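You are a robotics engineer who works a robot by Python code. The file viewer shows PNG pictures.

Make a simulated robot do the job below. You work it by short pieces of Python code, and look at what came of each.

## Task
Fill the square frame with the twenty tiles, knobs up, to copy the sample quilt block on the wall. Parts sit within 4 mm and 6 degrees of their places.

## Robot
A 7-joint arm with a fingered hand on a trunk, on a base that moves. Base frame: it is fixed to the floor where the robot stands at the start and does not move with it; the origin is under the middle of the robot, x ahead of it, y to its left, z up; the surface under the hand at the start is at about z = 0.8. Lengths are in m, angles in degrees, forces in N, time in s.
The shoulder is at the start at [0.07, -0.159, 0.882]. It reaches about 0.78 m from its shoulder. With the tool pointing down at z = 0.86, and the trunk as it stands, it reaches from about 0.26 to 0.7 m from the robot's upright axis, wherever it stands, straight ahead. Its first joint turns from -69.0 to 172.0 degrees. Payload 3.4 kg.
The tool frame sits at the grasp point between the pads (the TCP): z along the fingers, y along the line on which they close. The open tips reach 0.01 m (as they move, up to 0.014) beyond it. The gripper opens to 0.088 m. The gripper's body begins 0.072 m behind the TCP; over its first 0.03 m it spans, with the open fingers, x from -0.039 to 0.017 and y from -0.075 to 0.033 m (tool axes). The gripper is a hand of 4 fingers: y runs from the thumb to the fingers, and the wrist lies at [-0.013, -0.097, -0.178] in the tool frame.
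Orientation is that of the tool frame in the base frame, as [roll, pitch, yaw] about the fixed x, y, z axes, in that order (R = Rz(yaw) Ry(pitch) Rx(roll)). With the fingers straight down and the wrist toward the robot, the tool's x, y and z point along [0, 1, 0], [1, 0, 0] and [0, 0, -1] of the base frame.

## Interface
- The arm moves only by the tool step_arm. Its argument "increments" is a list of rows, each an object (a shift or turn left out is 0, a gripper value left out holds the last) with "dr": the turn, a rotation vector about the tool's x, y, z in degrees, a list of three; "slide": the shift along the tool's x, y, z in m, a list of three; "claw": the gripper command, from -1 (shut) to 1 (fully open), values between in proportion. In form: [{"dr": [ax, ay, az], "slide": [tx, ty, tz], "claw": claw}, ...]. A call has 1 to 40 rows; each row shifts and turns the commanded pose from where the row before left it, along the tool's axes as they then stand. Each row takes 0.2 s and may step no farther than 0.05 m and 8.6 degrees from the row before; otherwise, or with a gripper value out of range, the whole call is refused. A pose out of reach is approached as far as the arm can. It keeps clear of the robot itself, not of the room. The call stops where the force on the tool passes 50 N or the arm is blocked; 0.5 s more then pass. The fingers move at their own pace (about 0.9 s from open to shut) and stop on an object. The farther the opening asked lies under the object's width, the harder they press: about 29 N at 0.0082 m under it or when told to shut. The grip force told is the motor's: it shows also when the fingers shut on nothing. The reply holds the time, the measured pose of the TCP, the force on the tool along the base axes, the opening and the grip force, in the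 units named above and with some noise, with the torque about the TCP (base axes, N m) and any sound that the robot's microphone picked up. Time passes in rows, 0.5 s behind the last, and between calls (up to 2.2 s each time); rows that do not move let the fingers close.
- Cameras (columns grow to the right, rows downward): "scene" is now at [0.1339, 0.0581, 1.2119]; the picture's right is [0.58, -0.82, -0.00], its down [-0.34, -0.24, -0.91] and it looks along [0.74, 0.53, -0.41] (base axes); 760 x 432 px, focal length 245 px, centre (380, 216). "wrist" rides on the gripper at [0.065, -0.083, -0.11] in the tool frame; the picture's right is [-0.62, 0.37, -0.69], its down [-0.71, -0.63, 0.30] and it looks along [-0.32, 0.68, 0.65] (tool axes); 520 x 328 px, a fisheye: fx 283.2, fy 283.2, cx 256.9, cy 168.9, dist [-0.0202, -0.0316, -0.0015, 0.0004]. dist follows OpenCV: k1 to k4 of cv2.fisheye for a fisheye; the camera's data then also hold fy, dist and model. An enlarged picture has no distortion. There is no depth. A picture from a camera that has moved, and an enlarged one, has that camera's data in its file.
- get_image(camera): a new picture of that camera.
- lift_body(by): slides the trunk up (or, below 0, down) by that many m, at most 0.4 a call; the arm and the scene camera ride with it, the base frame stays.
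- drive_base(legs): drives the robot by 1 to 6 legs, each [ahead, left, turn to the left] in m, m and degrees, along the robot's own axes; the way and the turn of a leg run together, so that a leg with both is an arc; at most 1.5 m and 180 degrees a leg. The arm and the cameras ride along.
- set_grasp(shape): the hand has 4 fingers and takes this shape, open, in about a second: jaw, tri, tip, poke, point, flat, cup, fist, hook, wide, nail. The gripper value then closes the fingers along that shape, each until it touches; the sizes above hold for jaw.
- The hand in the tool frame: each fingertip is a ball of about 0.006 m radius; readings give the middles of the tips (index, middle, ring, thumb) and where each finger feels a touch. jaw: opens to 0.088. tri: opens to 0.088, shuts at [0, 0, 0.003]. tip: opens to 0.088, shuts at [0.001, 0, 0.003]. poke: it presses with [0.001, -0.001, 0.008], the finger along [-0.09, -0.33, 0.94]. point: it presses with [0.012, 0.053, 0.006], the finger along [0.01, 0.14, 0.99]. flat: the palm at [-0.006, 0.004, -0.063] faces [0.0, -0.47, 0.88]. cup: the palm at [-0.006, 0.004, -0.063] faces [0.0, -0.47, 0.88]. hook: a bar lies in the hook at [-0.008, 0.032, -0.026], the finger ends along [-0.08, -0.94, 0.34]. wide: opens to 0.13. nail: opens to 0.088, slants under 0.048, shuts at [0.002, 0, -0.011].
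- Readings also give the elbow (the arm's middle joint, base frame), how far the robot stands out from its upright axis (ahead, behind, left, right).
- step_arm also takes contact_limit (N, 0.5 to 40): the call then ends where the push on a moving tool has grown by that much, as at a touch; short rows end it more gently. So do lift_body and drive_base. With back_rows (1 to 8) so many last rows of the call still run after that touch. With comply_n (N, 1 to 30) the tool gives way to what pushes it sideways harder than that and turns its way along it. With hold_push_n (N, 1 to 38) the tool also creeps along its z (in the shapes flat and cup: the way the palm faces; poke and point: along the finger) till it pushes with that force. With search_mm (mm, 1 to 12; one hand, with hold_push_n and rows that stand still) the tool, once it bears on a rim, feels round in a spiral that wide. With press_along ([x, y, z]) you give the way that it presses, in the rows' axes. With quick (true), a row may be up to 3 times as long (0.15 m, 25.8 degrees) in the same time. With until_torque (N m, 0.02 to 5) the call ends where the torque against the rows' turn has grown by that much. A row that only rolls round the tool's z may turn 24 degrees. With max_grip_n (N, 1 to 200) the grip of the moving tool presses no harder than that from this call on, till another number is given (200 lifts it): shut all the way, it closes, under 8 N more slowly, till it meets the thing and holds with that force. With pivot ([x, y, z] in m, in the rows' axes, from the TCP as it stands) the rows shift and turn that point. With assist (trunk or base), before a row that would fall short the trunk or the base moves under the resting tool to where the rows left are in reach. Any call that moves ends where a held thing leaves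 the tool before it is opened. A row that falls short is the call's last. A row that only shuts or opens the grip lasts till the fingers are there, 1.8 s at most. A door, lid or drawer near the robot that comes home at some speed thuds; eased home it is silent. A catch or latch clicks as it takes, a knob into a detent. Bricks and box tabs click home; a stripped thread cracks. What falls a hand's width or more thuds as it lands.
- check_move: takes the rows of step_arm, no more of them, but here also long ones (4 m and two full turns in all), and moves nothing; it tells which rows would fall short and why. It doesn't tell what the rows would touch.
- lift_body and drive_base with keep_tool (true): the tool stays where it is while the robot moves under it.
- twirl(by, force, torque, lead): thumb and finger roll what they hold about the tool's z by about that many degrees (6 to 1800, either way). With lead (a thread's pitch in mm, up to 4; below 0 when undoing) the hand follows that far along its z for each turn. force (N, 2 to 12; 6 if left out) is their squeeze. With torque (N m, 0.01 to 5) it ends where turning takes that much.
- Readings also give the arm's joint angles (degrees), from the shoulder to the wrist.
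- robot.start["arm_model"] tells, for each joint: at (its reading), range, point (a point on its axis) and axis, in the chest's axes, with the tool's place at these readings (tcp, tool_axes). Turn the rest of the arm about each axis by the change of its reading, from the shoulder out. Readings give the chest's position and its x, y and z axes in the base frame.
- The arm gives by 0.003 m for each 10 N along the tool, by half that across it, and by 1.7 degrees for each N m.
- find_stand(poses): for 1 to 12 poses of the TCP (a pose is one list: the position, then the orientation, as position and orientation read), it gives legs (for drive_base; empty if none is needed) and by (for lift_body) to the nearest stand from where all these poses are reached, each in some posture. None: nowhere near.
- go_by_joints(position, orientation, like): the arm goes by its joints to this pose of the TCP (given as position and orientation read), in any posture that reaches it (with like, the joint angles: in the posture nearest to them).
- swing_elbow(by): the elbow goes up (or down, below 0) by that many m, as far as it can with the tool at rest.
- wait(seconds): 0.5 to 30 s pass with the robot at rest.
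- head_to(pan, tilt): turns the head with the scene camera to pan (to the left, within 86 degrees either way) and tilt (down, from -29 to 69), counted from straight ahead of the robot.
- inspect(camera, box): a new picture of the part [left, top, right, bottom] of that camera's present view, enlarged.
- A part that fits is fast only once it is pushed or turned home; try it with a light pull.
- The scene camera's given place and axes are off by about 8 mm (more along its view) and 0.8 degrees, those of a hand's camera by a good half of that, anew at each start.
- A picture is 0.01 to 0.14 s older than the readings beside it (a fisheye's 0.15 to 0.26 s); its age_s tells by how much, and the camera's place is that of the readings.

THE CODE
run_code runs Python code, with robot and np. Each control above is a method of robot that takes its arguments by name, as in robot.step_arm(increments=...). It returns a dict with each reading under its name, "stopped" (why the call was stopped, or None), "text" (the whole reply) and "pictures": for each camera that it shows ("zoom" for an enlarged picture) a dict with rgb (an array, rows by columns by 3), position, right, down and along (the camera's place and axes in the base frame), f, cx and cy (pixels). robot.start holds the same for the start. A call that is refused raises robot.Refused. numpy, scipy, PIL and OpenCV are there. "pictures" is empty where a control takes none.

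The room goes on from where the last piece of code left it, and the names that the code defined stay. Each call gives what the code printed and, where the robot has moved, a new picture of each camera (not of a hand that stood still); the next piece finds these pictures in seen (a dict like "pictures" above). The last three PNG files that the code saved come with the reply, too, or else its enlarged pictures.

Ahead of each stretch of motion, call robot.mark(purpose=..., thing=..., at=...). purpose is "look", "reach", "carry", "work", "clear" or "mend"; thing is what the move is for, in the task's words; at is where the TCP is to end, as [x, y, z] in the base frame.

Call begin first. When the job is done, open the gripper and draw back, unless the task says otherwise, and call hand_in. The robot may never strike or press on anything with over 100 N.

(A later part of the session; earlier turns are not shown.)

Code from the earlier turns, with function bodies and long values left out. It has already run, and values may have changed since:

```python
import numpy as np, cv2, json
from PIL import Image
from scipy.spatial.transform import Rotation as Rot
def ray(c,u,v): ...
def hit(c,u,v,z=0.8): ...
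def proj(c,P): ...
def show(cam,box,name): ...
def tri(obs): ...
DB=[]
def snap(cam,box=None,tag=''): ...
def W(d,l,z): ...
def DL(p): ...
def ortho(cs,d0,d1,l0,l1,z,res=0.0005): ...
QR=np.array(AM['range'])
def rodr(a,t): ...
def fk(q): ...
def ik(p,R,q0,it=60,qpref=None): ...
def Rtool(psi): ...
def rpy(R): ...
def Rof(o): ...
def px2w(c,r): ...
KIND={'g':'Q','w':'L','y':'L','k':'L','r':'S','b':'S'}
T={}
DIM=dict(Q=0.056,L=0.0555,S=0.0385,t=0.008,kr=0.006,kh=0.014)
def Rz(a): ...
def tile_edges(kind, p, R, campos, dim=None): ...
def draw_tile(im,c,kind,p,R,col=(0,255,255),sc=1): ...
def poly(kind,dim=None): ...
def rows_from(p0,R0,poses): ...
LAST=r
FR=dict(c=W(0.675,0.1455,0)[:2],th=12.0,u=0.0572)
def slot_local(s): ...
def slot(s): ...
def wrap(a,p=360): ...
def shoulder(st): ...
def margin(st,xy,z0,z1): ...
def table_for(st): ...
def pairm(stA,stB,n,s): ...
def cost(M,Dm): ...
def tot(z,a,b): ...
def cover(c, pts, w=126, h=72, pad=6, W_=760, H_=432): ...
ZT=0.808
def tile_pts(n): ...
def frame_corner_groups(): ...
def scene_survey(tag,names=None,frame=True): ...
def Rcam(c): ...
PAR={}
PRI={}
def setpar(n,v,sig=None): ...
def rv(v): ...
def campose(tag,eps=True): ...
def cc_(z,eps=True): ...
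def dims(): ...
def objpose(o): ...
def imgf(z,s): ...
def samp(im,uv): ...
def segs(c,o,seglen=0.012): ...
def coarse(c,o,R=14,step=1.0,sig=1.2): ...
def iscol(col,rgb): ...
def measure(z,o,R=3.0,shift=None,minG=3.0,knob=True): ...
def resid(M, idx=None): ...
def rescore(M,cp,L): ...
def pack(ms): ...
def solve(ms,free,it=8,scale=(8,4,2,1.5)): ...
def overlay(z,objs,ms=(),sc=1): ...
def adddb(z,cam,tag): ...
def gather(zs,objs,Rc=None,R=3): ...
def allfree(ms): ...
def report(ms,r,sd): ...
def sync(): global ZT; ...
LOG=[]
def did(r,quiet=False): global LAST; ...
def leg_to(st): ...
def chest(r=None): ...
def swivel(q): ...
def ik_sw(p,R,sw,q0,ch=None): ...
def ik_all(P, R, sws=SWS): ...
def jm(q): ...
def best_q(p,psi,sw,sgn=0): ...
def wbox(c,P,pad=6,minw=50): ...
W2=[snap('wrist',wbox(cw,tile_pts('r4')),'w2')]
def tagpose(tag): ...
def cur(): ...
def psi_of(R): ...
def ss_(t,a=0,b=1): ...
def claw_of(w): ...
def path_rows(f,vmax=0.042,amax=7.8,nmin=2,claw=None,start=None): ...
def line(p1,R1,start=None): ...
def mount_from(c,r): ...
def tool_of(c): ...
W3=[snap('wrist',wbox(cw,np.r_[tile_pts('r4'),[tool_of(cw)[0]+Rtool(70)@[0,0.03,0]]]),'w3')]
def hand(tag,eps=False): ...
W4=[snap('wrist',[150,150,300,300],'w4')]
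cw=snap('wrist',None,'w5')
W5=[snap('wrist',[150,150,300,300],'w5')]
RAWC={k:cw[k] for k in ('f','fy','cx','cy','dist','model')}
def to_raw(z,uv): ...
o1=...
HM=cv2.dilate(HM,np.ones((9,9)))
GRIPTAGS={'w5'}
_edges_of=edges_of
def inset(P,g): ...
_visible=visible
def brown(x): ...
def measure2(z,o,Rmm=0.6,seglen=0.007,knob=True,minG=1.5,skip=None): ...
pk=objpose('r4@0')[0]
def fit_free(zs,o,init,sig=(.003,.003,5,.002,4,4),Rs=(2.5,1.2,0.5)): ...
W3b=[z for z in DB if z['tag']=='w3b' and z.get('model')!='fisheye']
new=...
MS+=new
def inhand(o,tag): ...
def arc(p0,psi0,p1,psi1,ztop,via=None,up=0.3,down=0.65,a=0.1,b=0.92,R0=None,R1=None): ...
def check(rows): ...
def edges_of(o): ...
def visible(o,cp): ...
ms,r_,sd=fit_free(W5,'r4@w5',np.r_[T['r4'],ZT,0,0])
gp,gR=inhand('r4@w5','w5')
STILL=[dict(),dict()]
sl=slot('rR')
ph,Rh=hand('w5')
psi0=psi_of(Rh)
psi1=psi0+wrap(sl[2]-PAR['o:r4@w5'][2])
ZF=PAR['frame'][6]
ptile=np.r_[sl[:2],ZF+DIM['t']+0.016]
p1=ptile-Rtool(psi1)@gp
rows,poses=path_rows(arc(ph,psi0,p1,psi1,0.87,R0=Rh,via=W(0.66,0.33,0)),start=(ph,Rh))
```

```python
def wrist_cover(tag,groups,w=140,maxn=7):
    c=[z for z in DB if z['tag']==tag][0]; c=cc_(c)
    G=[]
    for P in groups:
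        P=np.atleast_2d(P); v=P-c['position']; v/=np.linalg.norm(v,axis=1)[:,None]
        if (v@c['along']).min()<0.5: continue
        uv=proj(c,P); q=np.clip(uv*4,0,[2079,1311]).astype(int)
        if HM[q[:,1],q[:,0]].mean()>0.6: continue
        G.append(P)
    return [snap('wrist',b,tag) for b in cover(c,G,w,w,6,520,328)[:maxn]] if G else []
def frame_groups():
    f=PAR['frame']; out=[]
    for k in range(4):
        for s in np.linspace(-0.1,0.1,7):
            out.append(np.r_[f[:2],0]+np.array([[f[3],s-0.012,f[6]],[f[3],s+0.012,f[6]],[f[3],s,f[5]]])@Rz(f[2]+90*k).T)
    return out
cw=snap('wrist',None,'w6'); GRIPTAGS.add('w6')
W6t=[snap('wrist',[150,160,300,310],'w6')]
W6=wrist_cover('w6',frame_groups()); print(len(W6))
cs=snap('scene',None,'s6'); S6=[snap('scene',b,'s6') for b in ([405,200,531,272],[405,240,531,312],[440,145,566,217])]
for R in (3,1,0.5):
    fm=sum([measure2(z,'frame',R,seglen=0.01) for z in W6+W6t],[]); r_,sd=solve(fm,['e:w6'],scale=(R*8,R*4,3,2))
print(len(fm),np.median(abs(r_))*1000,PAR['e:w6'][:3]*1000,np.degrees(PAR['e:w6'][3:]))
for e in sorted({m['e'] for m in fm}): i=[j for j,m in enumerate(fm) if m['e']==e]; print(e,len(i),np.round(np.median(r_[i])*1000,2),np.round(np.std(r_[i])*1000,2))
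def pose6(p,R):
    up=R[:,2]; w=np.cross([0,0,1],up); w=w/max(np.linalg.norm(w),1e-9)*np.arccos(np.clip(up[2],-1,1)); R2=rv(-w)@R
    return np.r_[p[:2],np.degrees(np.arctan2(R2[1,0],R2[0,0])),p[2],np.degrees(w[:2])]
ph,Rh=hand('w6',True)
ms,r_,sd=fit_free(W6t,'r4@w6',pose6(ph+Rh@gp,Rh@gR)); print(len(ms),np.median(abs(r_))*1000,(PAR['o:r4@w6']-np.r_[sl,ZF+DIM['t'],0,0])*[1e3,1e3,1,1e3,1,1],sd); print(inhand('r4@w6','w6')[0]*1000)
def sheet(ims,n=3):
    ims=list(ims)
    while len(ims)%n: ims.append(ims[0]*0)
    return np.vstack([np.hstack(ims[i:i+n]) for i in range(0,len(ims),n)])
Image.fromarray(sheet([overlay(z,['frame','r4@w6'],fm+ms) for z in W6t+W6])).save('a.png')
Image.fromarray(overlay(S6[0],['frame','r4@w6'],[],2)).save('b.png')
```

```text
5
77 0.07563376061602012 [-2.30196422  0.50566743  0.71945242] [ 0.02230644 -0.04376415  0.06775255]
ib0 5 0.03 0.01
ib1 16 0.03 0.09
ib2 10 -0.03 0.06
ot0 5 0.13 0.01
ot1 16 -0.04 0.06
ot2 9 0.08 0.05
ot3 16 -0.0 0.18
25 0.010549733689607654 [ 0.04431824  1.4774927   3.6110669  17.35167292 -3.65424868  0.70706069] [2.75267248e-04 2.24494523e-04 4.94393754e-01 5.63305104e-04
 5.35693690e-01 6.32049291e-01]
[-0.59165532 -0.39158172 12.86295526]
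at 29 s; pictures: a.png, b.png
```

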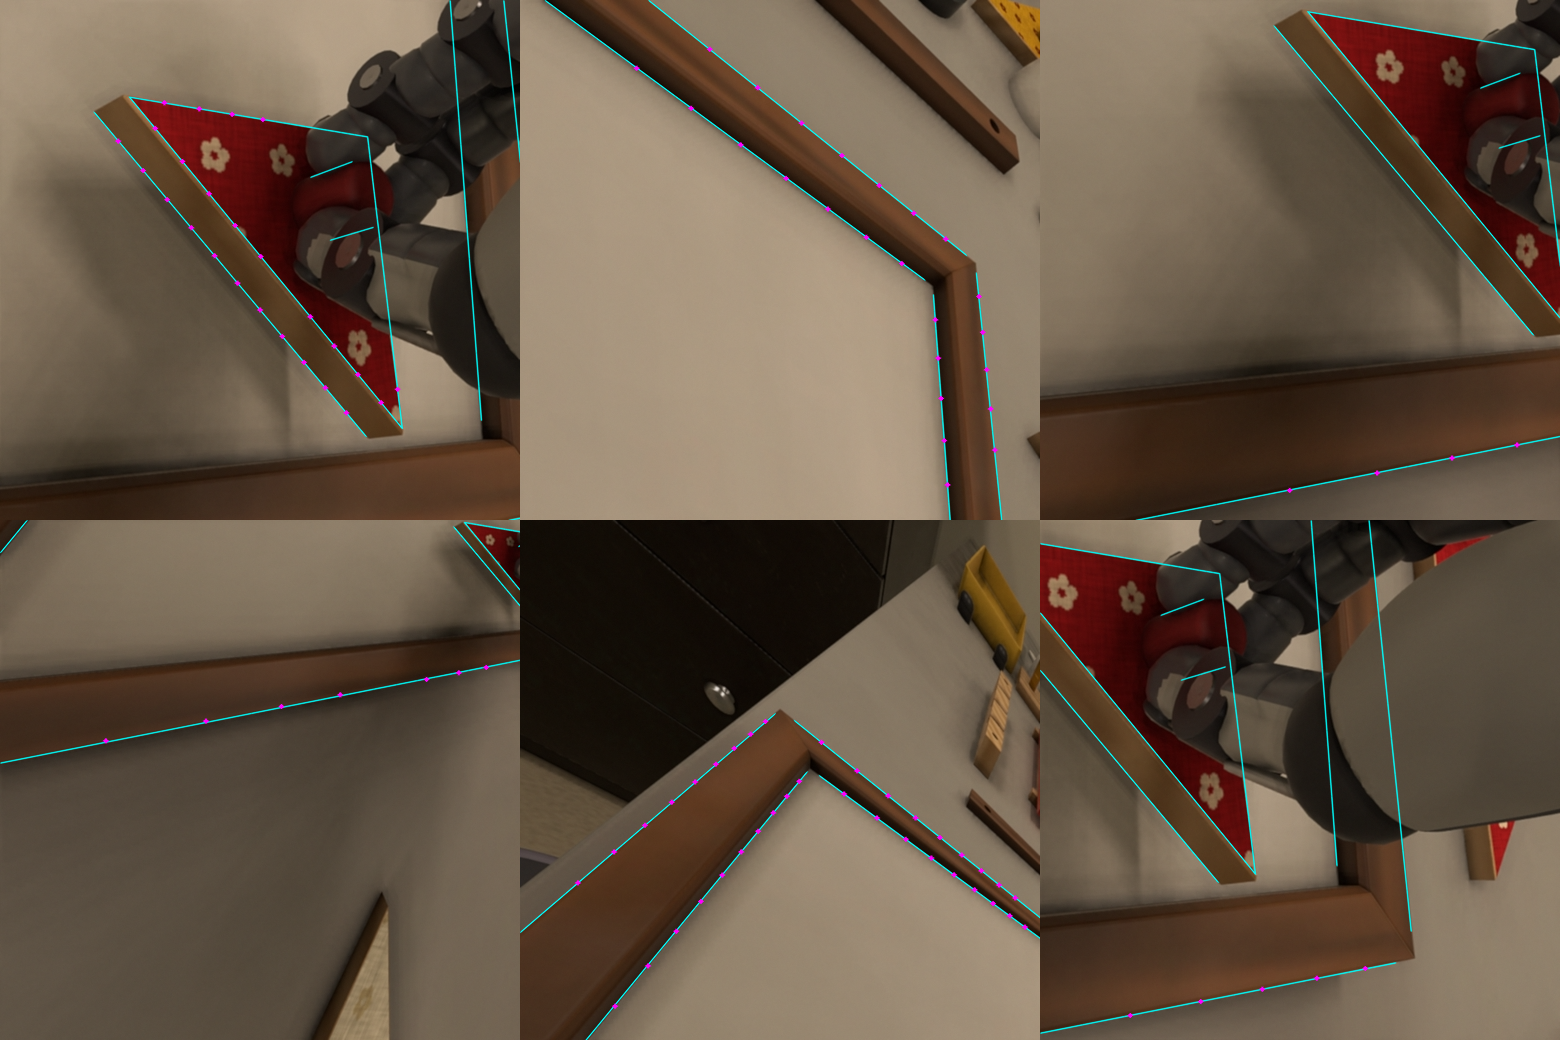

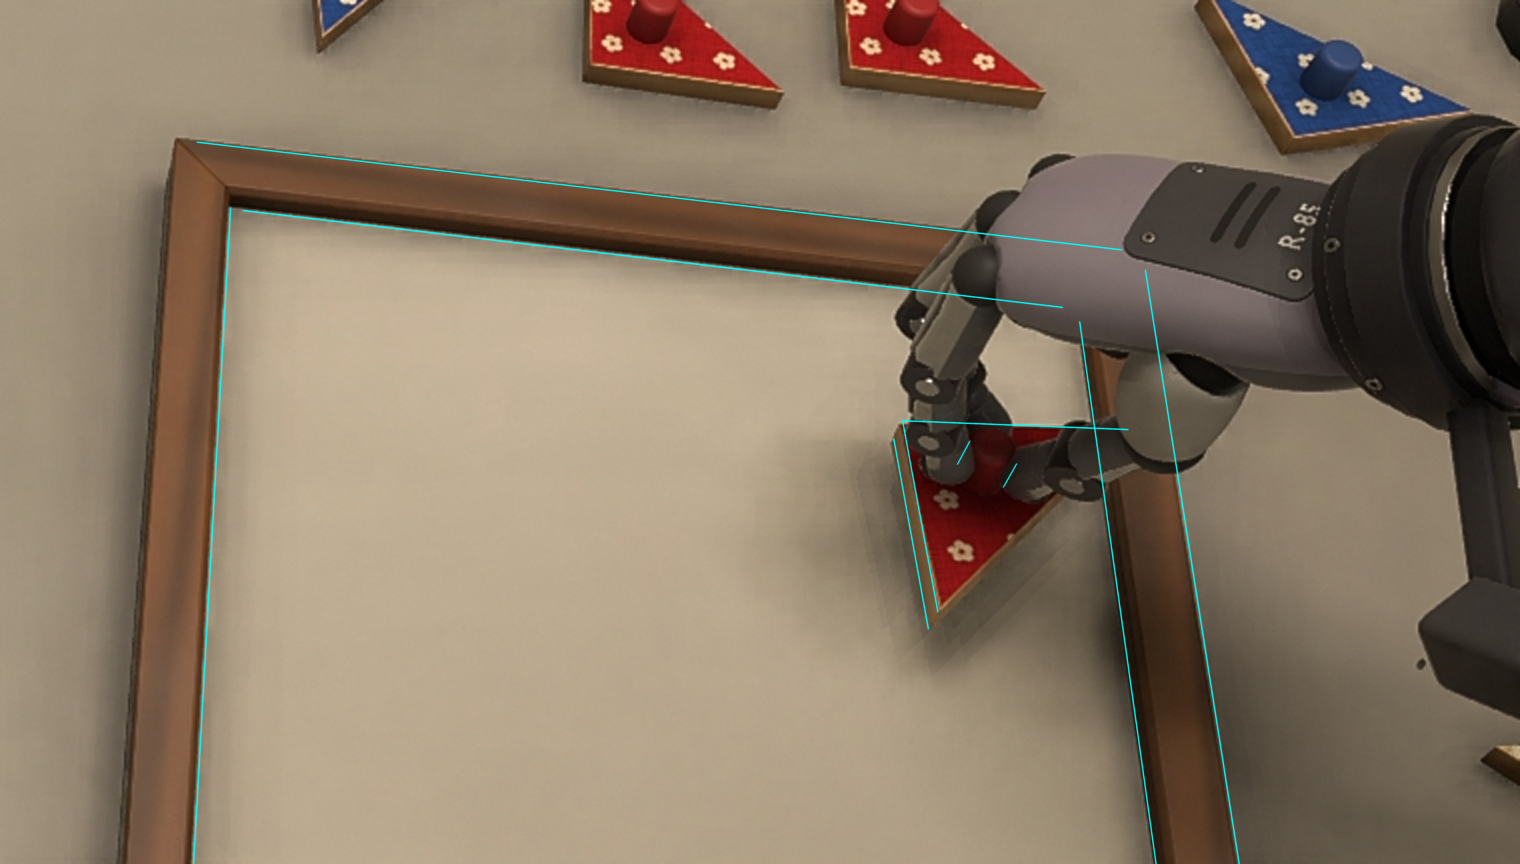

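```python
PLACED={}   # tile -> slot
ONTAB=set(T)-{'r4'}
def prism(o):
    p,R=objpose(o); P=poly(KIND[o[0]],dims()); n=len(P); N=[];D=[]
    for i in range(n):
        e=P[(i+1)%n]-P[i]; nn=np.array([e[1],-e[0],0])/np.linalg.norm(e); N.append(R@nn); D.append(N[-1]@(p+R@np.r_[P[i],0]))
    up=R[:,2]; body=(np.array(N+[up,-up]),np.array(D+[up@p,-up@p+0.009]))
    a=np.radians(np.arange(0,360,45)); N=[R@[np.cos(x),np.sin(x),0] for x in a]
    knob=(np.array(N+[up,-up]),np.array([x@p+0.0065 for x in N]+[up@p+0.015,-up@p]))
    return body,knob
def rimboxes():
    x,y,th,a,b,zt,zf,rr,zb=PAR['frame']; out=[]
    for k in range(4):
        R=Rz(th+90*k); c=np.array([x,y,0]); ex,ey=R[:,0],R[:,1]; ez=np.array([0,0,1.])
        out.append((np.array([ex,-ex,ey,-ey,ez,-ez]),np.array([ex@c+b,-(ex@c+a),ey@c+b,-ey@c+b,zt,-0.79])))
    return out
def blocked(cp,P,vol,m):
    N,D=vol; d=P-cp; den=N@d; num=D+m-N@cp
    if ((abs(den)<1e-12)&(num<0)).any(): return False
    t=num/np.where(abs(den)<1e-12,1e-12,den); t0=max([0]+list(t[den<0])); t1=min([1-0.0015/np.linalg.norm(d)]+list(t[den>0])); return t0<t1
def make_skip(occ,held=None,notop=False):
    V={o:prism(o) for o in occ}; RB=rimboxes()
    def skip(o,k,P,c):
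        cp=c['position']
        if o!='frame' and o.endswith('@1') and k[0]=='b': return True
        for oo,(b,kn) in V.items():
            if oo!=o and blocked(cp,P,b,0.002 if (oo==held or o=='frame') else -0.0003): return True
            if not(oo==o and k[0]=='k') and blocked(cp,P,kn,0.002): return True
        if o!='frame' and any(blocked(cp,P,v,-0.0003) for v in RB): return True
        return False
    return skip
NT=[10]
def newtag(c): NT[0]+=1; return c+str(NT[0])
def pts_of(o):
    p,R=objpose(o); V=poly(KIND[o[0]]); V=np.c_[V,np.zeros(len(V))]@R.T+p; return np.r_[V,V-R[:,2]*0.009]
OBS=[]
def observe(n,g,scene=True,save=True):
    tw=newtag('w'); GRIPTAGS.add(tw); cw=snap('wrist',None,tw); tagpose(tw); PRI['e:'+tw]=(np.zeros(6),np.array([.0015]*3+[np.radians(.2)]*3))
    o=n+'@'+tw; ph,Rh=hand(tw); setpar('o:'+o,pose6(ph+Rh@g[0],Rh@g[1]))
    Wt=[snap('wrist',wbox(cc_(cw),pts_of(o),10,120),tw)]
    if KIND[n[0]]=='L':
        V=pts_of(o); Wt+=wrist_cover(tw,[np.r_[V[[i,i+3]],[objpose(o)[0]]] for i in range(3)],w=150)
    pl=[k+'@1' for k in PLACED]
    Wf=wrist_cover(tw,frame_groups()+[pts_of(k)[:len(pts_of(k))//2] for k in pl],maxn=6)
    for R in (3,1,0.5):
        skip=make_skip(pl+[o],o)
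        fm=sum([measure2(z,oo,R,seglen=0.01,skip=skip,knob=False) for z in Wf+Wt[:1] for oo in ['frame']+(pl if R<3 else [])],[]); r1,sd1=solve(fm,['e:'+tw],scale=(R*8,R*4,3,2))
        ph,Rh=hand(tw,True); setpar('o:'+o,pose6(ph+Rh@g[0],Rh@g[1]))
    init=PAR['o:'+o].copy(); setpar('o:'+o,init,(.002,.002,5,.0015,3,3)); skip=make_skip(pl,None)
    for R in (3,1.5,0.5):
        ms=sum([measure2(z,o,R,skip=skip) for z in Wt],[]); r2,sd=solve(ms,['o:'+o],scale=(R*8,R*4,3,2))
    w_only=PAR['o:'+o].copy(); Ss=[]; sm=[]; sf=[]
    if scene:
        ts=newtag('s'); cs=snap('scene',None,ts); c=cc_(cs)
        Ss=[snap('scene',b,ts) for b in cover(c,[pts_of(o)]+frame_corner_groups())]; skip=make_skip(pl+[o],o)
        for R in (2.5,1):
            sf=sum([measure2(z,oo,R,seglen=0.012,skip=skip,knob=False) for z in Ss for oo in ['frame']+(pl if R<2 else [])],[])
            if len(sf)>20: r3,_=solve(sf,['e:'+ts],scale=(R*8,R*4,3,2))
        if len(sf)>20: sm=sum([measure2(z,o,1.0,knob=False,skip=make_skip(pl)) for z in Ss],[])
        if len(sm)>3: r2,sd=solve(ms+sm,['o:'+o],scale=(4,3,2,2))
    ob=dict(n=n,o=o,tw=tw,Wt=Wt,Wf=Wf,Ss=Ss,fm=fm,ms=ms,sm=sm,sf=sf,g=inhand(o,tw),H=hand(tw,True),sd=sd['o:'+o]); OBS.append(ob)
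    U=np.array([1e3,1e3,1,1e3,1,1])
    print('obs',o,'frame pts',len(fm),'res',np.round(np.median(abs(r1))*1e3,2),'e',(PAR['e:'+tw][:3]*1e3).round(1),'| tile pts',len(ms),len(sm),'res',np.round(np.median(abs(r2))*1e3,2),'scene shift',((PAR['o:'+o]-w_only)*U).round(2),'sd',(ob['sd']*U).round(2))
    print('   in hand',(ob['g'][0]*1e3).round(1),rpy(ob['g'][1]).round(1))
    if save: Image.fromarray(sheet([overlay(z,['frame',o]+pl,fm+ms) for z in (Wt+Wf)[:3]])).save('a.png')
    return ob
def slot_err(o,s):
    v=PAR['o:'+o]; sl=slot(s); e=Rz(-FR['th'])[:2,:2]@(v[:2]-sl[:2]); yaw=wrap(v[2]-sl[2],90 if s[0]=='g' else 360)
    return np.r_[e*1e3,yaw,((v[3]-PAR['frame'][6]-PAR['dim'][3])*1e3,v[4],v[5]) if len(v)>3 else []].round(2)
def target_hand(ob,s,off=(0,0),h=0.0,level=1.0):
    sl=slot(s); p,R=objpose(ob['o']); v=PAR['o:'+ob['o']]; th=v[2]-wrap(v[2]-sl[2],90 if s[0]=='g' else 360)
    pt=np.r_[sl[:2]+Rz(FR['th'])[:2,:2]@np.array(off),PAR['frame'][6]+PAR['dim'][3]+h]; Rt=rv(np.radians([v[4],v[5],0])*(1-level))@Rz(th)
    ph,Rh=ob['H']; dR=Rt@R.T; return pt+dR@(ph-p),dR@Rh
ob=observe('r4',inhand('r4@w6','w6')); print(slot_err(ob['o'],'rR'))
p1,R1=target_hand(ob,'rR',(0,0.002),0.002)
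rows,_=path_rows(line(p1,R1,ob['H']),vmax=0.008,start=ob['H'])
r=did(robot.step_arm(increments=rows+STILL))
ob=observe('r4',ob['g']); print(slot_err(ob['o'],'rR'))
```

```text
obs r4@w11 frame pts 77 res 0.07 e [-2.4  0.5  0.7] | tile pts 25 16 res 0.03 scene shift [-0.37 -0.04  1.46  0.34  1.05  1.98] sd [0.1  0.05 0.17 0.12 0.25 0.24]
   in hand [-0.3 -0.6 12.5] [-178.9   -3.7   97.2]
[-0.07  1.48  4.87 17.68 -2.68  2.38]
t 29.9 p [0.6861, 0.2152, 0.8368] o [176.7, 1.6, 152.9] F [0.3, 0.7, 0.3] w 0.0047 gf 10.2 q [163.9, 73.7, -47.5, 92.6, 40.2, -24.2, -136.2] elb [0.4937, 0.0851, 1.2604] stop None
    {'mean force': [0.31, -0.16, -0.15], 'touch': [[0.0048, 0.0068, 0.0026], [-0.0046, 0.0047, 0.0033], None, [-0.0006, -0.0042, 0.0016]], "joints allow a turn about the tool's z of": [10.0, -130.0]}
obs r4@w13 frame pts 47 res 0.03 e [-2.5  0.1  0.7] | tile pts 24 15 res 0.02 scene shift [-0.21 -0.08  0.55  0.29  0.48  0.64] sd [0.11 0.05 0.16 0.12 0.24 0.23]
   in hand [-0.5 -0.6 12.5] [179.6  -3.9  97.8]
[-0.12  2.43 -0.86  2.19 -1.29 -1.01]
at 30 s; pictures: scene, wrist, a.png
```

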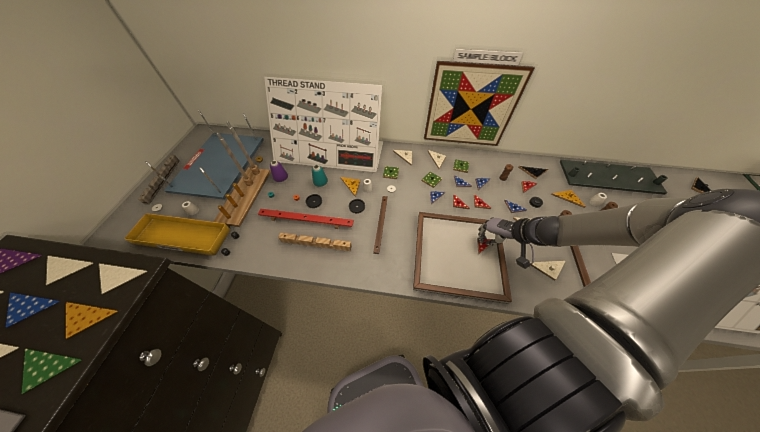

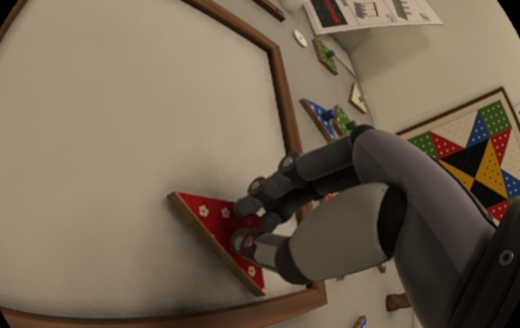

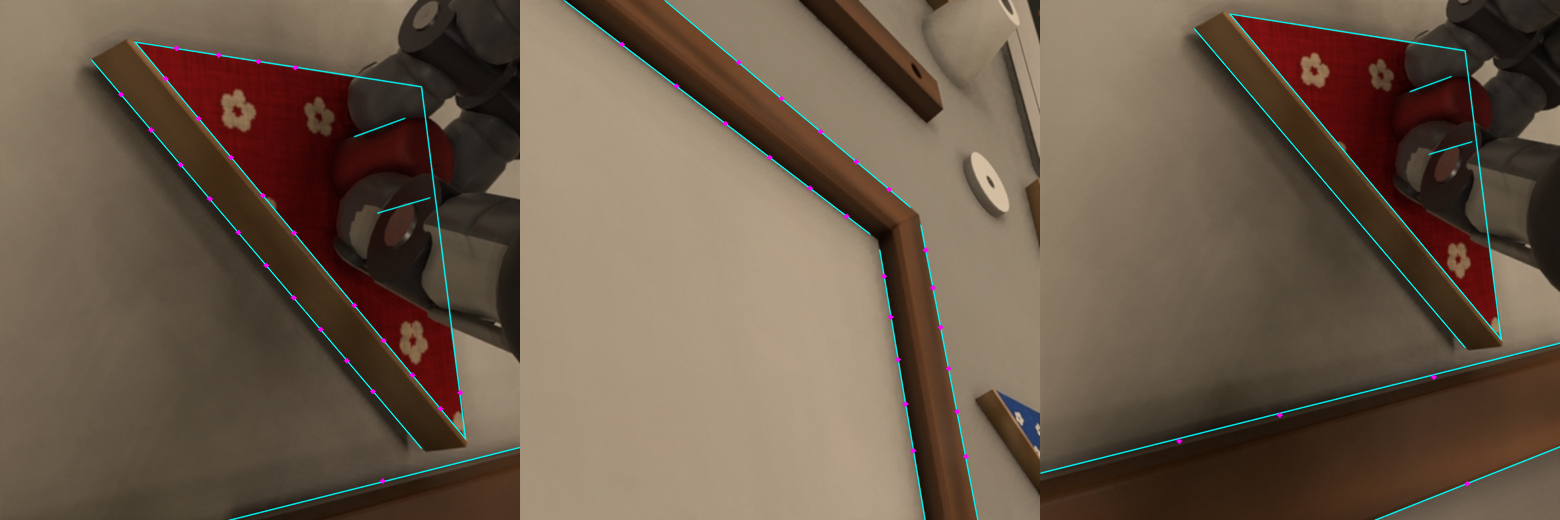

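```python
tw=ob['tw']; zs=[snap('wrist',b,tw) for b in ([160,182,200,222],[238,268,278,308],[270,275,330,325])]
zs.append(snap('wrist',[255,30,305,80],tw))
Image.fromarray(np.clip(sheet([cv2.resize(z['rgb'],None,fx=1.4,fy=1.4,interpolation=cv2.INTER_CUBIC) for z in zs],2)*1.5,0,255).astype(np.uint8)).save('a.png')
print([z['f'] for z in zs])
```

```text
[1939.8, 1939.8, 1939.8, 1939.8]
at 30 s; pictures: a.png
```

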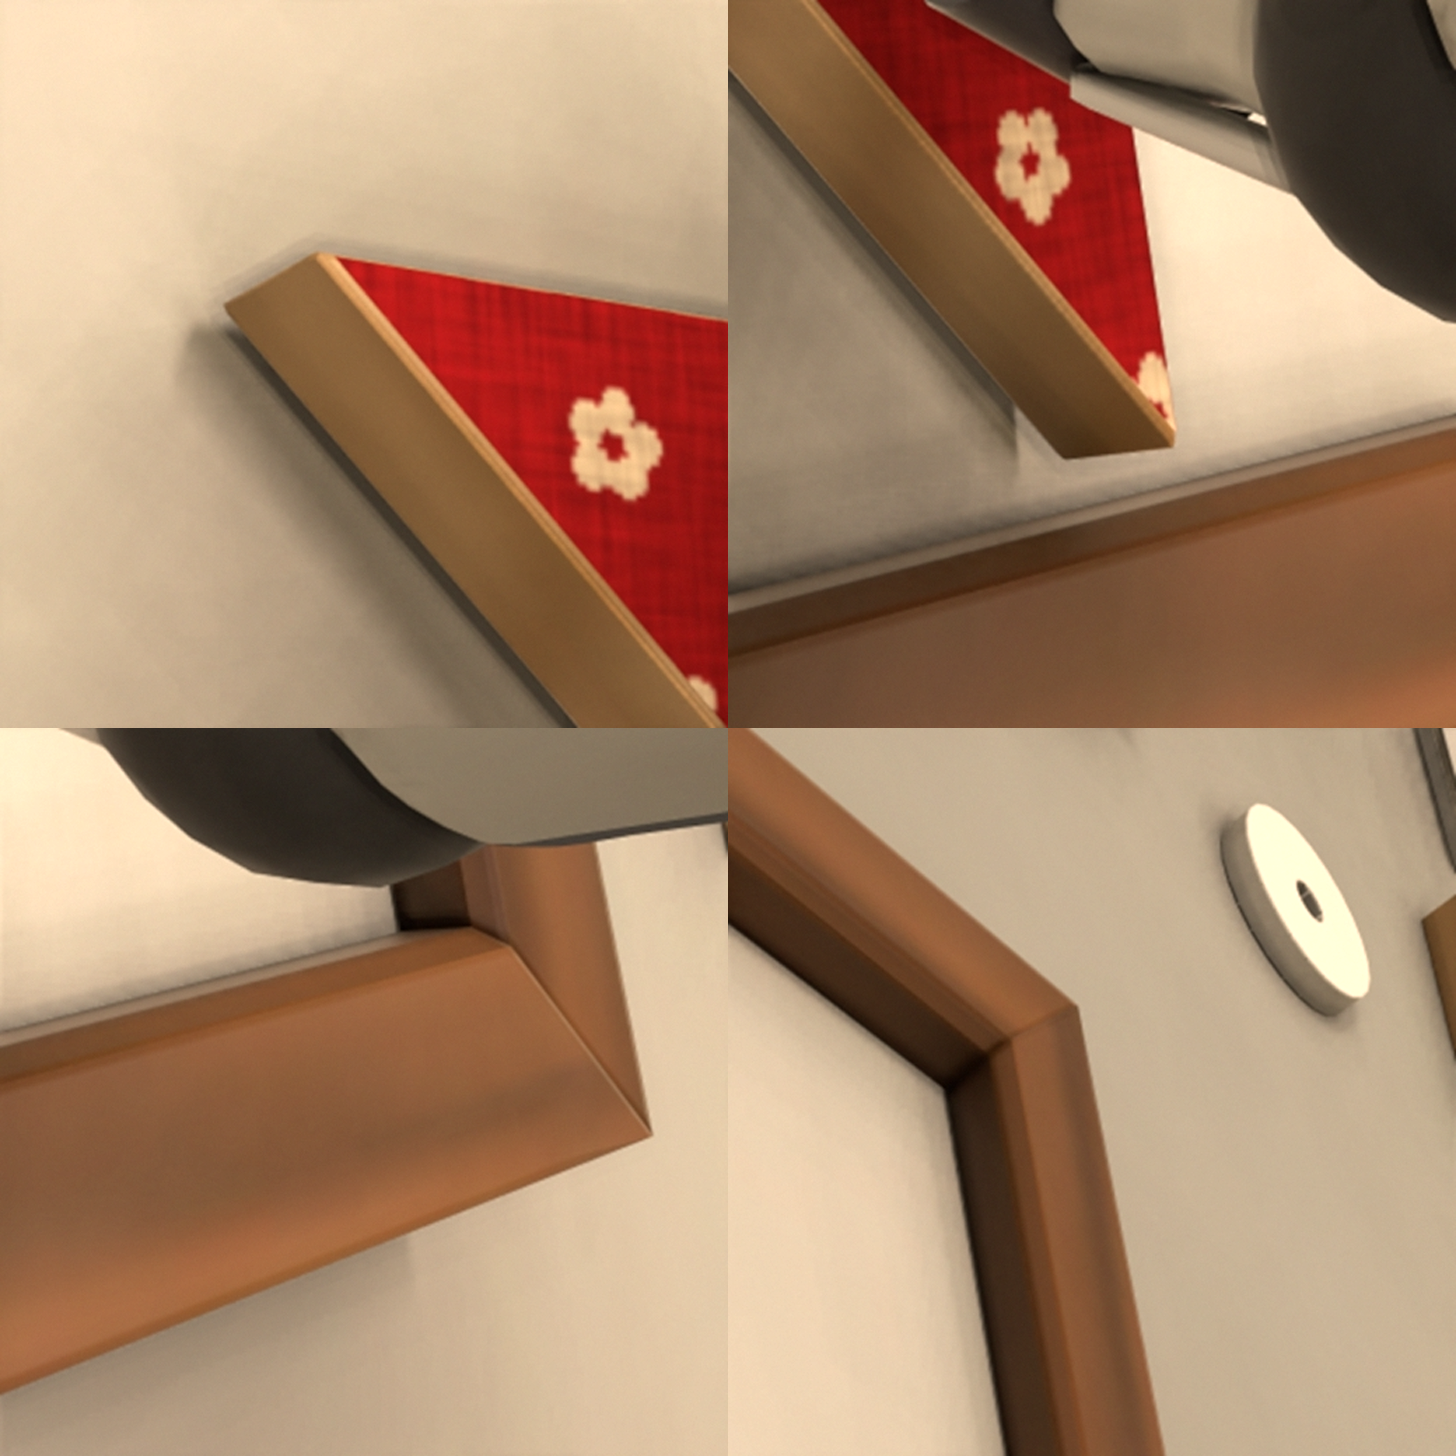

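```python
p,R=objpose(ob['o'])
for z,uvs in ((zs[0],[(314,256),(224,304)]),(zs[1],[(444,447),(336,459)])):
    c=cc_(z); cl=R.T@(c['position']-p)
    for uv in uvs:
        d=R.T@ray(c,uv[0]/1.4,uv[1]/1.4); best=None
        for sgn in (1,-1):
            e=np.array([-(2**.5-1),sgn]); A=np.c_[d[:2],-e]; t,h=np.linalg.solve(A,-cl[:2])
            if 0.035<h<0.045: print(sgn,'h',round(h*1e3,2),'z',round((cl[2]+t*d[2])*1e3,2))
# joint refit with the views of the held tile
extra=sum([o_['fm']+o_['ms']+o_['sm']+o_['sf'] for o_ in OBS],[])
PRI['ins']=(np.array([0.0005,0.0002,0]),np.array([0.0004,0.0003,0.001]))
r_,sd=solve(MS+extra,allfree(MS+extra)+['ins']); report(MS+extra,r_,sd); print(PAR['ins']*1000,sd['ins']*1000)
for o_ in OBS: print(slot_err(o_['o'],'rR'),(inhand(o_['o'],o_['tw'])[0]*1e3).round(1),rpy(inhand(o_['o'],o_['tw'])[1]).round(1))
```

```text
1 h 38.88 z -0.81
1 h 39.03 z -9.16
-1 h 39.1 z -0.61
-1 h 39.29 z -9.1
n 3417 med mm 0.072
cam:scene [-0.47  0.02  3.24] [0.05 0.44 0.83] +- [0.48 0.73 0.83] [0.04 0.05 0.05]
cam:wrist [-2.69 -0.84  4.46] [ 0.09 -0.16  0.39] +- [0.84 0.78 0.87] [0.09 0.09 0.09]
dim [55.8  55.58 38.86  8.54  5.89 14.  ] +- [0.07 0.06 0.06 0.03 0.03 0.01]
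ztab [801.68] +- [0.95]
frame [6.309500e+02 2.781900e+02 1.112235e+04 1.143500e+02 1.306700e+02
 8.236500e+02 8.153100e+02 1.740000e+00 8.110000e+02] +- [ 0.57  0.58 55.2   0.1   0.13  0.95  0.93  0.42  1.  ]
   s1 551 0.13 [0.08 0.18 0.  ] [-0.04 -0.04  0.03]
   s12 82 0.03 [-0.12  0.07  0.04] [-0.03  0.02 -0.02]
   s14 78 0.03 [-0.16  0.05  0.07] [-0.04  0.01 -0.01]
   s2 747 0.07 [ 0.19  0.25 -0.06] [ 0.02 -0.    0.01]
   s3 771 0.06 [ 0.32 -0.13  0.13] [0.08 0.05 0.  ]
   s4 299 0.08 [-0.04  0.07  0.04] [-0.03  0.02 -0.04]
   s5 109 0.06 [ 0.09 -0.28 -0.2 ] [-0.02  0.03  0.01]
   w0 496 0.11 [-0.07 -1.36  0.66] [-0.03  0.04 -0.05]
   w1 51 0.09 [ 1.82 -1.21  1.25] [-0.29  0.13 -0.12]
   w11 102 0.04 [-1.99  0.33  0.35] [ 0.06 -0.04 -0.02]
   w13 71 0.02 [-1.92 -0.25  0.34] [-0.03 -0.03  0.18]
   w2 37 0.01 [-1.07 -0.47 -0.93] [ 0.1   0.03 -0.07]
   w3b 23 0.02 [-0.28  0.69 -1.03] [ 0.06  0.06 -0.  ]
[0.34169847 0.2        0.9738043 ] [0.0478122  0.3        0.12477953]
[-0.2   1.47  4.78 17.69 -2.93  2.44] [ 0.3 -0.6 12.2] [-179.    -3.9   97.2]
[-0.04  2.43 -0.9   1.98 -1.62 -0.87] [ 0.1 -0.5 12.4] [179.5  -4.3  97.8]
at 30 s; pictures: none, as the robot has not moved
```

```python
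MS+=extra
setpar('ttop',[0.0094],0.001)
def objpose(o):
    v=PAR['o:'+o]
    if len(v)==3:
        z=PAR['ztab'][0]+PAR['dim'][3] if o.endswith('@0') else PAR['frame'][6]+PAR['ttop'][0]
        return np.array([v[0],v[1],z]),Rz(v[2])
    return np.array([v[0],v[1],v[3]]),rv(np.radians([v[4],v[5],0]))@Rz(v[2])
def sync():
    global ZT,ZF
    f=PAR['frame']; FR['c']=f[:2].copy(); FR['th']=f[2]; FR['u']=0.057; DIM.update(dims()); ZT=PAR['ztab'][0]+DIM['t']; ZF=f[6]+PAR['ttop'][0]
    for n in T: T[n]=PAR['o:'+n+'@0'].copy()
sync()
def slot_err(o,s):
    v=PAR['o:'+o]; sl=slot(s); e=Rz(-FR['th'])[:2,:2]@(v[:2]-sl[:2]); yaw=wrap(v[2]-sl[2],90 if s[0]=='g' else 360)
    return np.r_[e*1e3,yaw,((v[3]-ZF)*1e3,v[4],v[5]) if len(v)>3 else []].round(2)
def target_hand(ob,s,off=(0,0),h=0.0,level=1.0):
    sl=slot(s); p,R=objpose(ob['o']); v=PAR['o:'+ob['o']]; th=v[2]-wrap(v[2]-sl[2],90 if s[0]=='g' else 360)
    pt=np.r_[sl[:2]+Rz(FR['th'])[:2,:2]@np.array(off),ZF+h]; Rt=rv(np.radians([v[4],v[5],0])*(1-level))@Rz(th)
    ph,Rh=hand(ob['tw'],True); dR=Rt@R.T; return pt+dR@(ph-p),dR@Rh
ob['H']=hand(ob['tw'],True); ob['g']=inhand(ob['o'],ob['tw']); print(slot_err(ob['o'],'rR'))
p1,R1=target_hand(ob,'rR',(0,0),-0.0005,level=0.7)
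rows,_=path_rows(line(p1,R1,ob['H']),vmax=0.002,start=ob['H'])
r=did(robot.step_arm(increments=rows+STILL,contact_limit=3))
ob=observe('r4',ob['g']); print(slot_err(ob['o'],'rR'))
```

```text
[-0.15  2.14 -0.9   1.11 -1.62 -0.87]
t 30.9 p [0.687, 0.2125, 0.8369] o [175.9, 0.7, 153.8] F [-0.4, -0.7, -0.7] w 0.0041 gf 9.9 q [159.4, 72.8, -45.2, 91.0, 42.2, -28.0, -137.1] elb [0.4974, 0.0865, 1.2604] stop None
    {'mean force': [-0.26, -0.1, -0.07], 'touch': [[0.0037, 0.0051, 0.0035], [-0.0048, 0.0045, 0.003], None, [0.0, -0.0056, 0.0029]], "joints allow a turn about the tool's z of": [10.0, -130.0]}
obs r4@w15 frame pts 41 res 0.02 e [-1.  -0.2  1.1] | tile pts 25 15 res 0.05 scene shift [-0.13 -0.02  0.5   0.13  0.38  0.62] sd [0.1  0.05 0.16 0.12 0.24 0.24]
   in hand [ 0.1 -0.6 12.5] [179.5  -2.6  98.6]
[ 0.54 -0.45 -0.71 -0.04  0.94 -1.19]
at 31 s; pictures: scene, wrist, a.png
```

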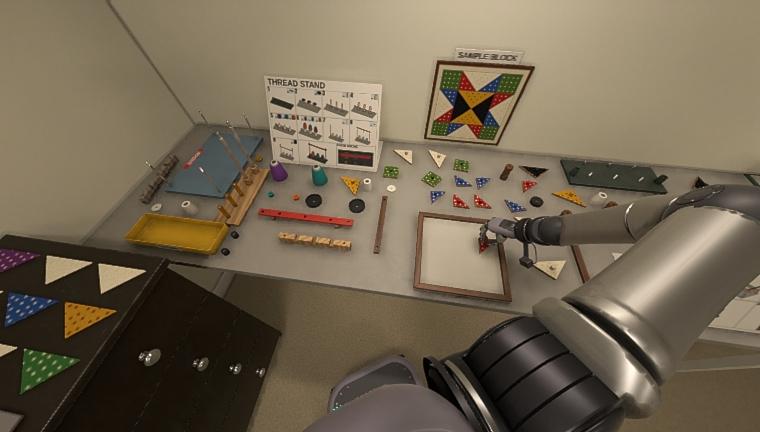

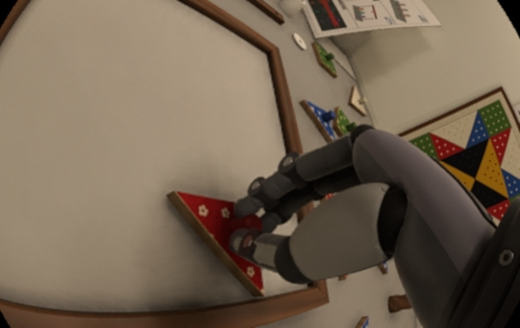

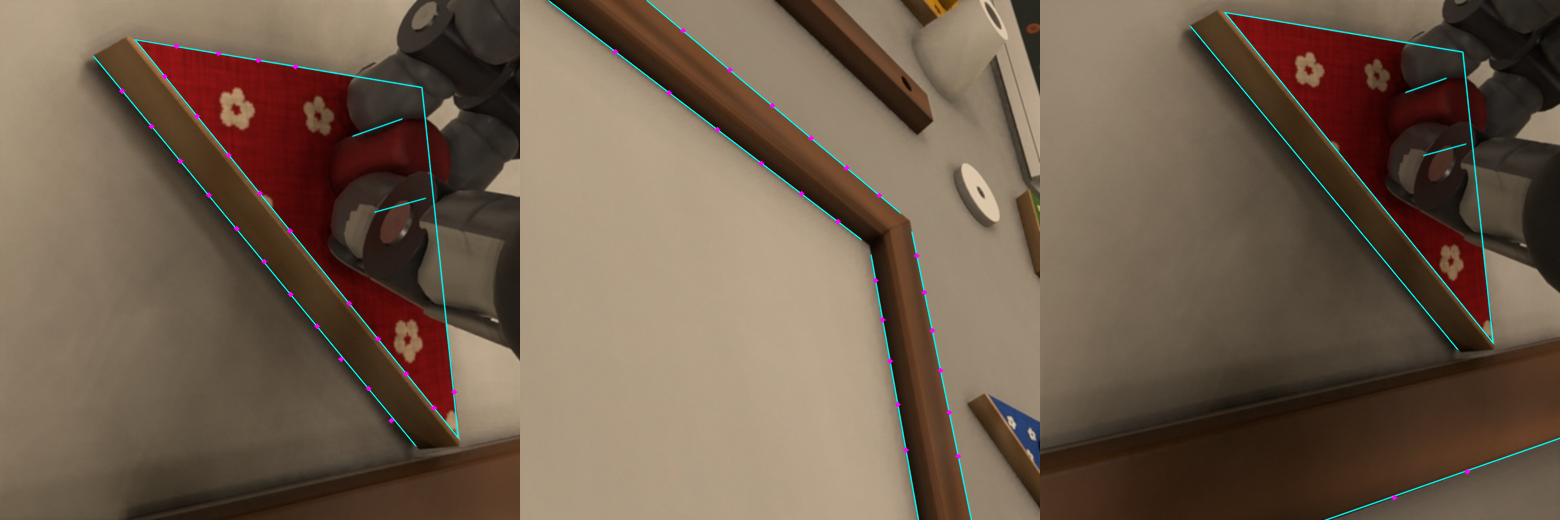

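```python
def flatfit(ob):
    o=ob['o']; v=PAR['o:'+o].copy(); setpar('o:'+o,np.r_[v[:3],ZF,0,0],(.01,.01,10,.0003,.15,.15))
    ms=[m for m in ob['ms']+ob['sm'] if m['e'][0] in 'ft']; r,sd=solve(ms,['o:'+o],scale=(8,4,2,2)); ob['g']=inhand(o,ob['tw']); return np.round(np.median(abs(r))*1e3,3)
print(flatfit(ob),slot_err(ob['o'],'rR'))
p1,R1=target_hand(ob,'rR',(-0.0002,0.0001),0.0)
rows=rows_from(*ob['H'],[(p1,R1)]); print(np.round(rows[0]['slide'],4),np.round(rows[0]['dr'],2))
r=did(robot.step_arm(increments=rows+STILL))
ob=observe('r4',ob['g']); print(slot_err(ob['o'],'rR')); print(flatfit(ob),slot_err(ob['o'],'rR'))
```

```text
0.011 [-0.03 -0.58 -0.45  0.23 -0.07 -0.06]
[0.0005 0.0004 0.0003] [-0.05  0.12 -0.44]
t 31.6 p [0.6858, 0.2128, 0.836] o [176.0, 0.8, 154.3] F [0.6, 0.4, 0.2] w 0.0041 gf 9.6 q [159.0, 73.0, -44.8, 90.7, 41.5, -28.4, -136.8] elb [0.4959, 0.0885, 1.2596] stop None
    {'mean force': [-0.08, -0.19, -0.05], 'touch': [[0.0047, 0.0054, 0.0026], [-0.0056, 0.004, 0.0027], None, [-0.0002, -0.0048, 0.0018]], "joints allow a turn about the tool's z of": [20.0, -130.0]}
obs r4@w17 frame pts 41 res 0.03 e [-1.4 -0.3  0.8] | tile pts 25 16 res 0.06 scene shift [ 0.51  0.65  0.27 -1.24 -0.03  0.45] sd [0.11 0.06 0.18 0.13 0.26 0.25]
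   in hand [ 0.7 -1.1 12.7] [-179.4   -5.7   97.9]
[-0.67 -0.38  0.48 -0.51 -1.04  1.4 ]
0.019 [-0.64 -0.59  0.17  0.14 -0.06  0.03]
at 32 s; pictures: scene, wrist, a.png
```

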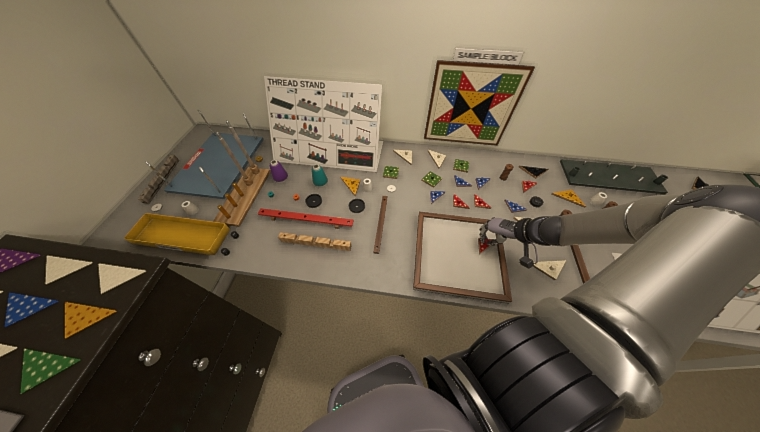

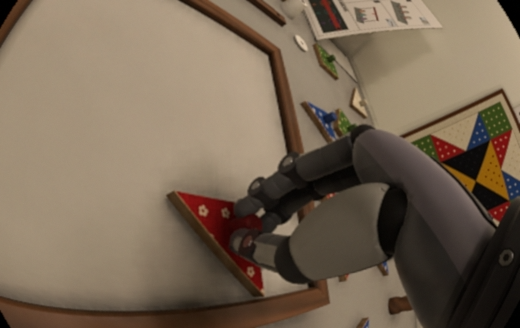

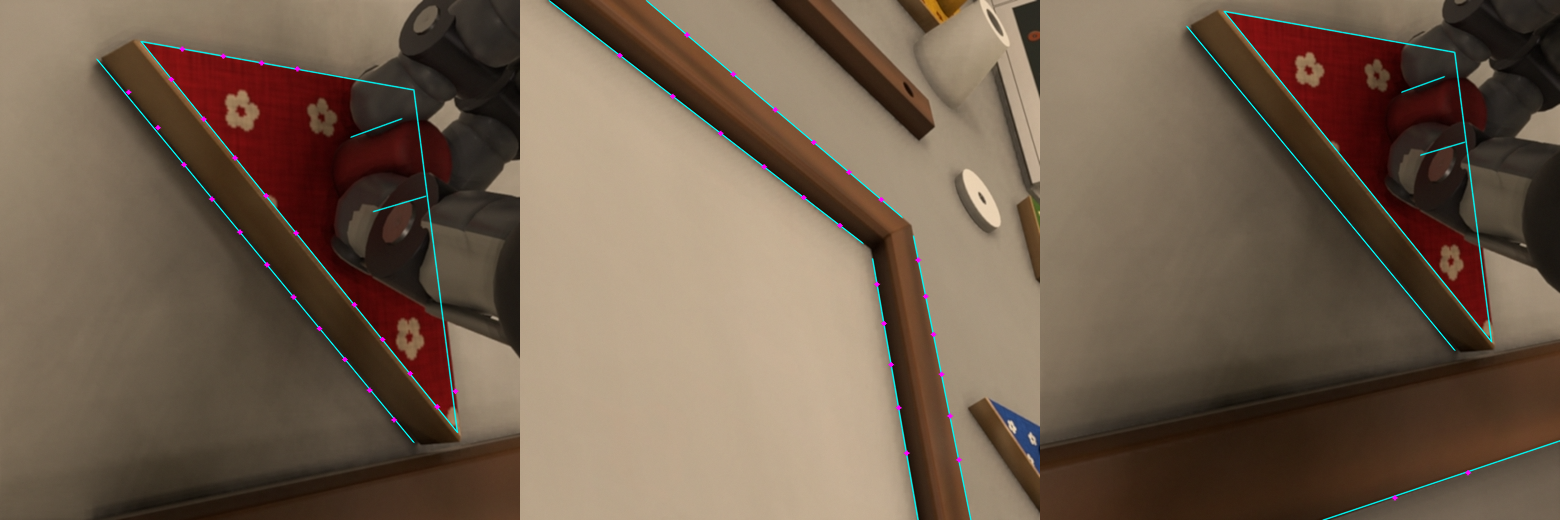

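```python
def simulate(q,poses,wts=None,sub=4,kc=0.0,lam=1e-4):
    cp,cR=chest(); q=np.array(q,float); out=[]; Wi=np.ones(7) if wts is None else 1/np.array(wts,float)
    p0,R0,_,_=fk(q); prev=(p0,R0)
    for p,R in poses:
        pl,Rl=cR.T@(p-cp),cR.T@R
        for s in range(1,sub+1):
            pt=prev[0]+(pl-prev[0])*s/sub; Rt=rv(Rot.from_matrix(Rl@prev[1].T).as_rotvec()*s/sub)@prev[1]
            for k in range(3):
                pp,RR,pts,axs=fk(q); e=np.r_[pt-pp,0.3*Rot.from_matrix(Rt@RR.T).as_rotvec()]; J=np.vstack([np.cross(axs,pp-pts).T,0.3*axs.T]); w=Wi.copy()
                for _ in range(3):
                    Ji=(J*w).T@np.linalg.inv((J*w)@J.T+lam*np.eye(6)); dq=Ji@e
                    if kc and k==0: dq+=(np.eye(7)-Ji@J)@(w*kc*np.radians(QR.mean(1)-q))
                    bad=((q+np.degrees(dq)<QR[:,0])|(q+np.degrees(dq)>QR[:,1]))&(w>0)
                    if not bad.any(): break
                    w[bad]=0
                q=np.clip(q+np.degrees(dq),QR[:,0],QR[:,1])
        prev=(pl,Rl); out.append(q.copy())
    return np.array(out)
for kc in (0,0.003,0.01): 
    Q=simulate([105.6,21.3,25.2,112.7,5.5,33.1,-53.5],poses,kc=kc); print(kc,Q[-1].round(0),round(swivel(Q[-1])))
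print([ (round(swivel(L['joint angles'])),L['joint angles'][5]) for L in LOG])
def plan_check(n,s,psis,h=0.035,ztop=0.885):
    ph,Rh=cur(); t=T[n]; sl=slot(s); out=[]
    for D in ([wrap(sl[2]-t[2])] if n[0]!='g' else [wrap(sl[2]-t[2],90)]):
      for psi in psis:
        f1=arc(ph,psi_of(Rh),np.r_[t[:2],ZT+h],psi,ztop,R0=Rh); f2=arc(np.r_[t[:2],ZT+0.012],psi,np.r_[sl[:2],ZF+0.028],psi+D,ztop)
        poses=[f1(x) for x in np.linspace(0,1,13)[1:]]+[f2(x) for x in np.linspace(0,1,15)]+[(np.r_[sl[:2],ZF+0.012],Rtool(psi+D))]
        Q=simulate(LAST['joint angles'],poses)
        print(n,s,'psi',psi,'->',round(psi+D),check(rows_from(ph,Rh,poses))[:150],'| sim',Q[12].round(0).astype(int).tolist(),Q[-1].round(0).astype(int).tolist())
plan_check('w4','wR',(20,40,60,80,100))
```

```text
0 [ 169.   73.  -48.   91.   16.  -27. -116.] 32
0.003 [ 169.   73.  -48.   91.   17.  -27. -116.] 32
0.01 [ 168.   73.  -48.   91.   17.  -27. -117.] 31
[(-3, -27.8), (-3, -27.9), (-3, -27.9), (-3, -27.9), (34, 29.4), (36, 32.0), (36, 32.0), (37, 33.1), (37, 33.1), (25, -28.3), (28, -24.2), (25, -28.0), (25, -28.4)]
w4 wR psi 20 -> -81 every row is in reach | sim [170, 73, -79, 83, 82, -32, -140] [106, 7, -36, 106, 164, 13, -61]
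w4 wR psi 40 -> -61 every row is in reach | sim [168, 77, -77, 72, 59, -43, -134] [102, 1, -40, 113, 164, -6, -72]
w4 wR psi 60 -> -41 every row is in reach | sim [162, 83, -69, 59, 41, -56, -133] [97, -1, -44, 118, 164, -26, -85]
w4 wR psi 80 -> -21 every row is in reach | sim [158, 91, -53, 43, 16, -69, -133] [99, 6, -43, 120, 164, -43, -108]
w4 wR psi 100 -> -1 would fall short: row 13 (row 13: joint 1 at its end (1 is at the shoulder); short by 0.01 m and 0.0 degrees; another posture of the arm reaches the l | sim [170, 106, -17, 24, -42, -89, -134] [-23, 116, 134, 119, -4, 36, -29]
at 32 s; pictures: scene, wrist
```

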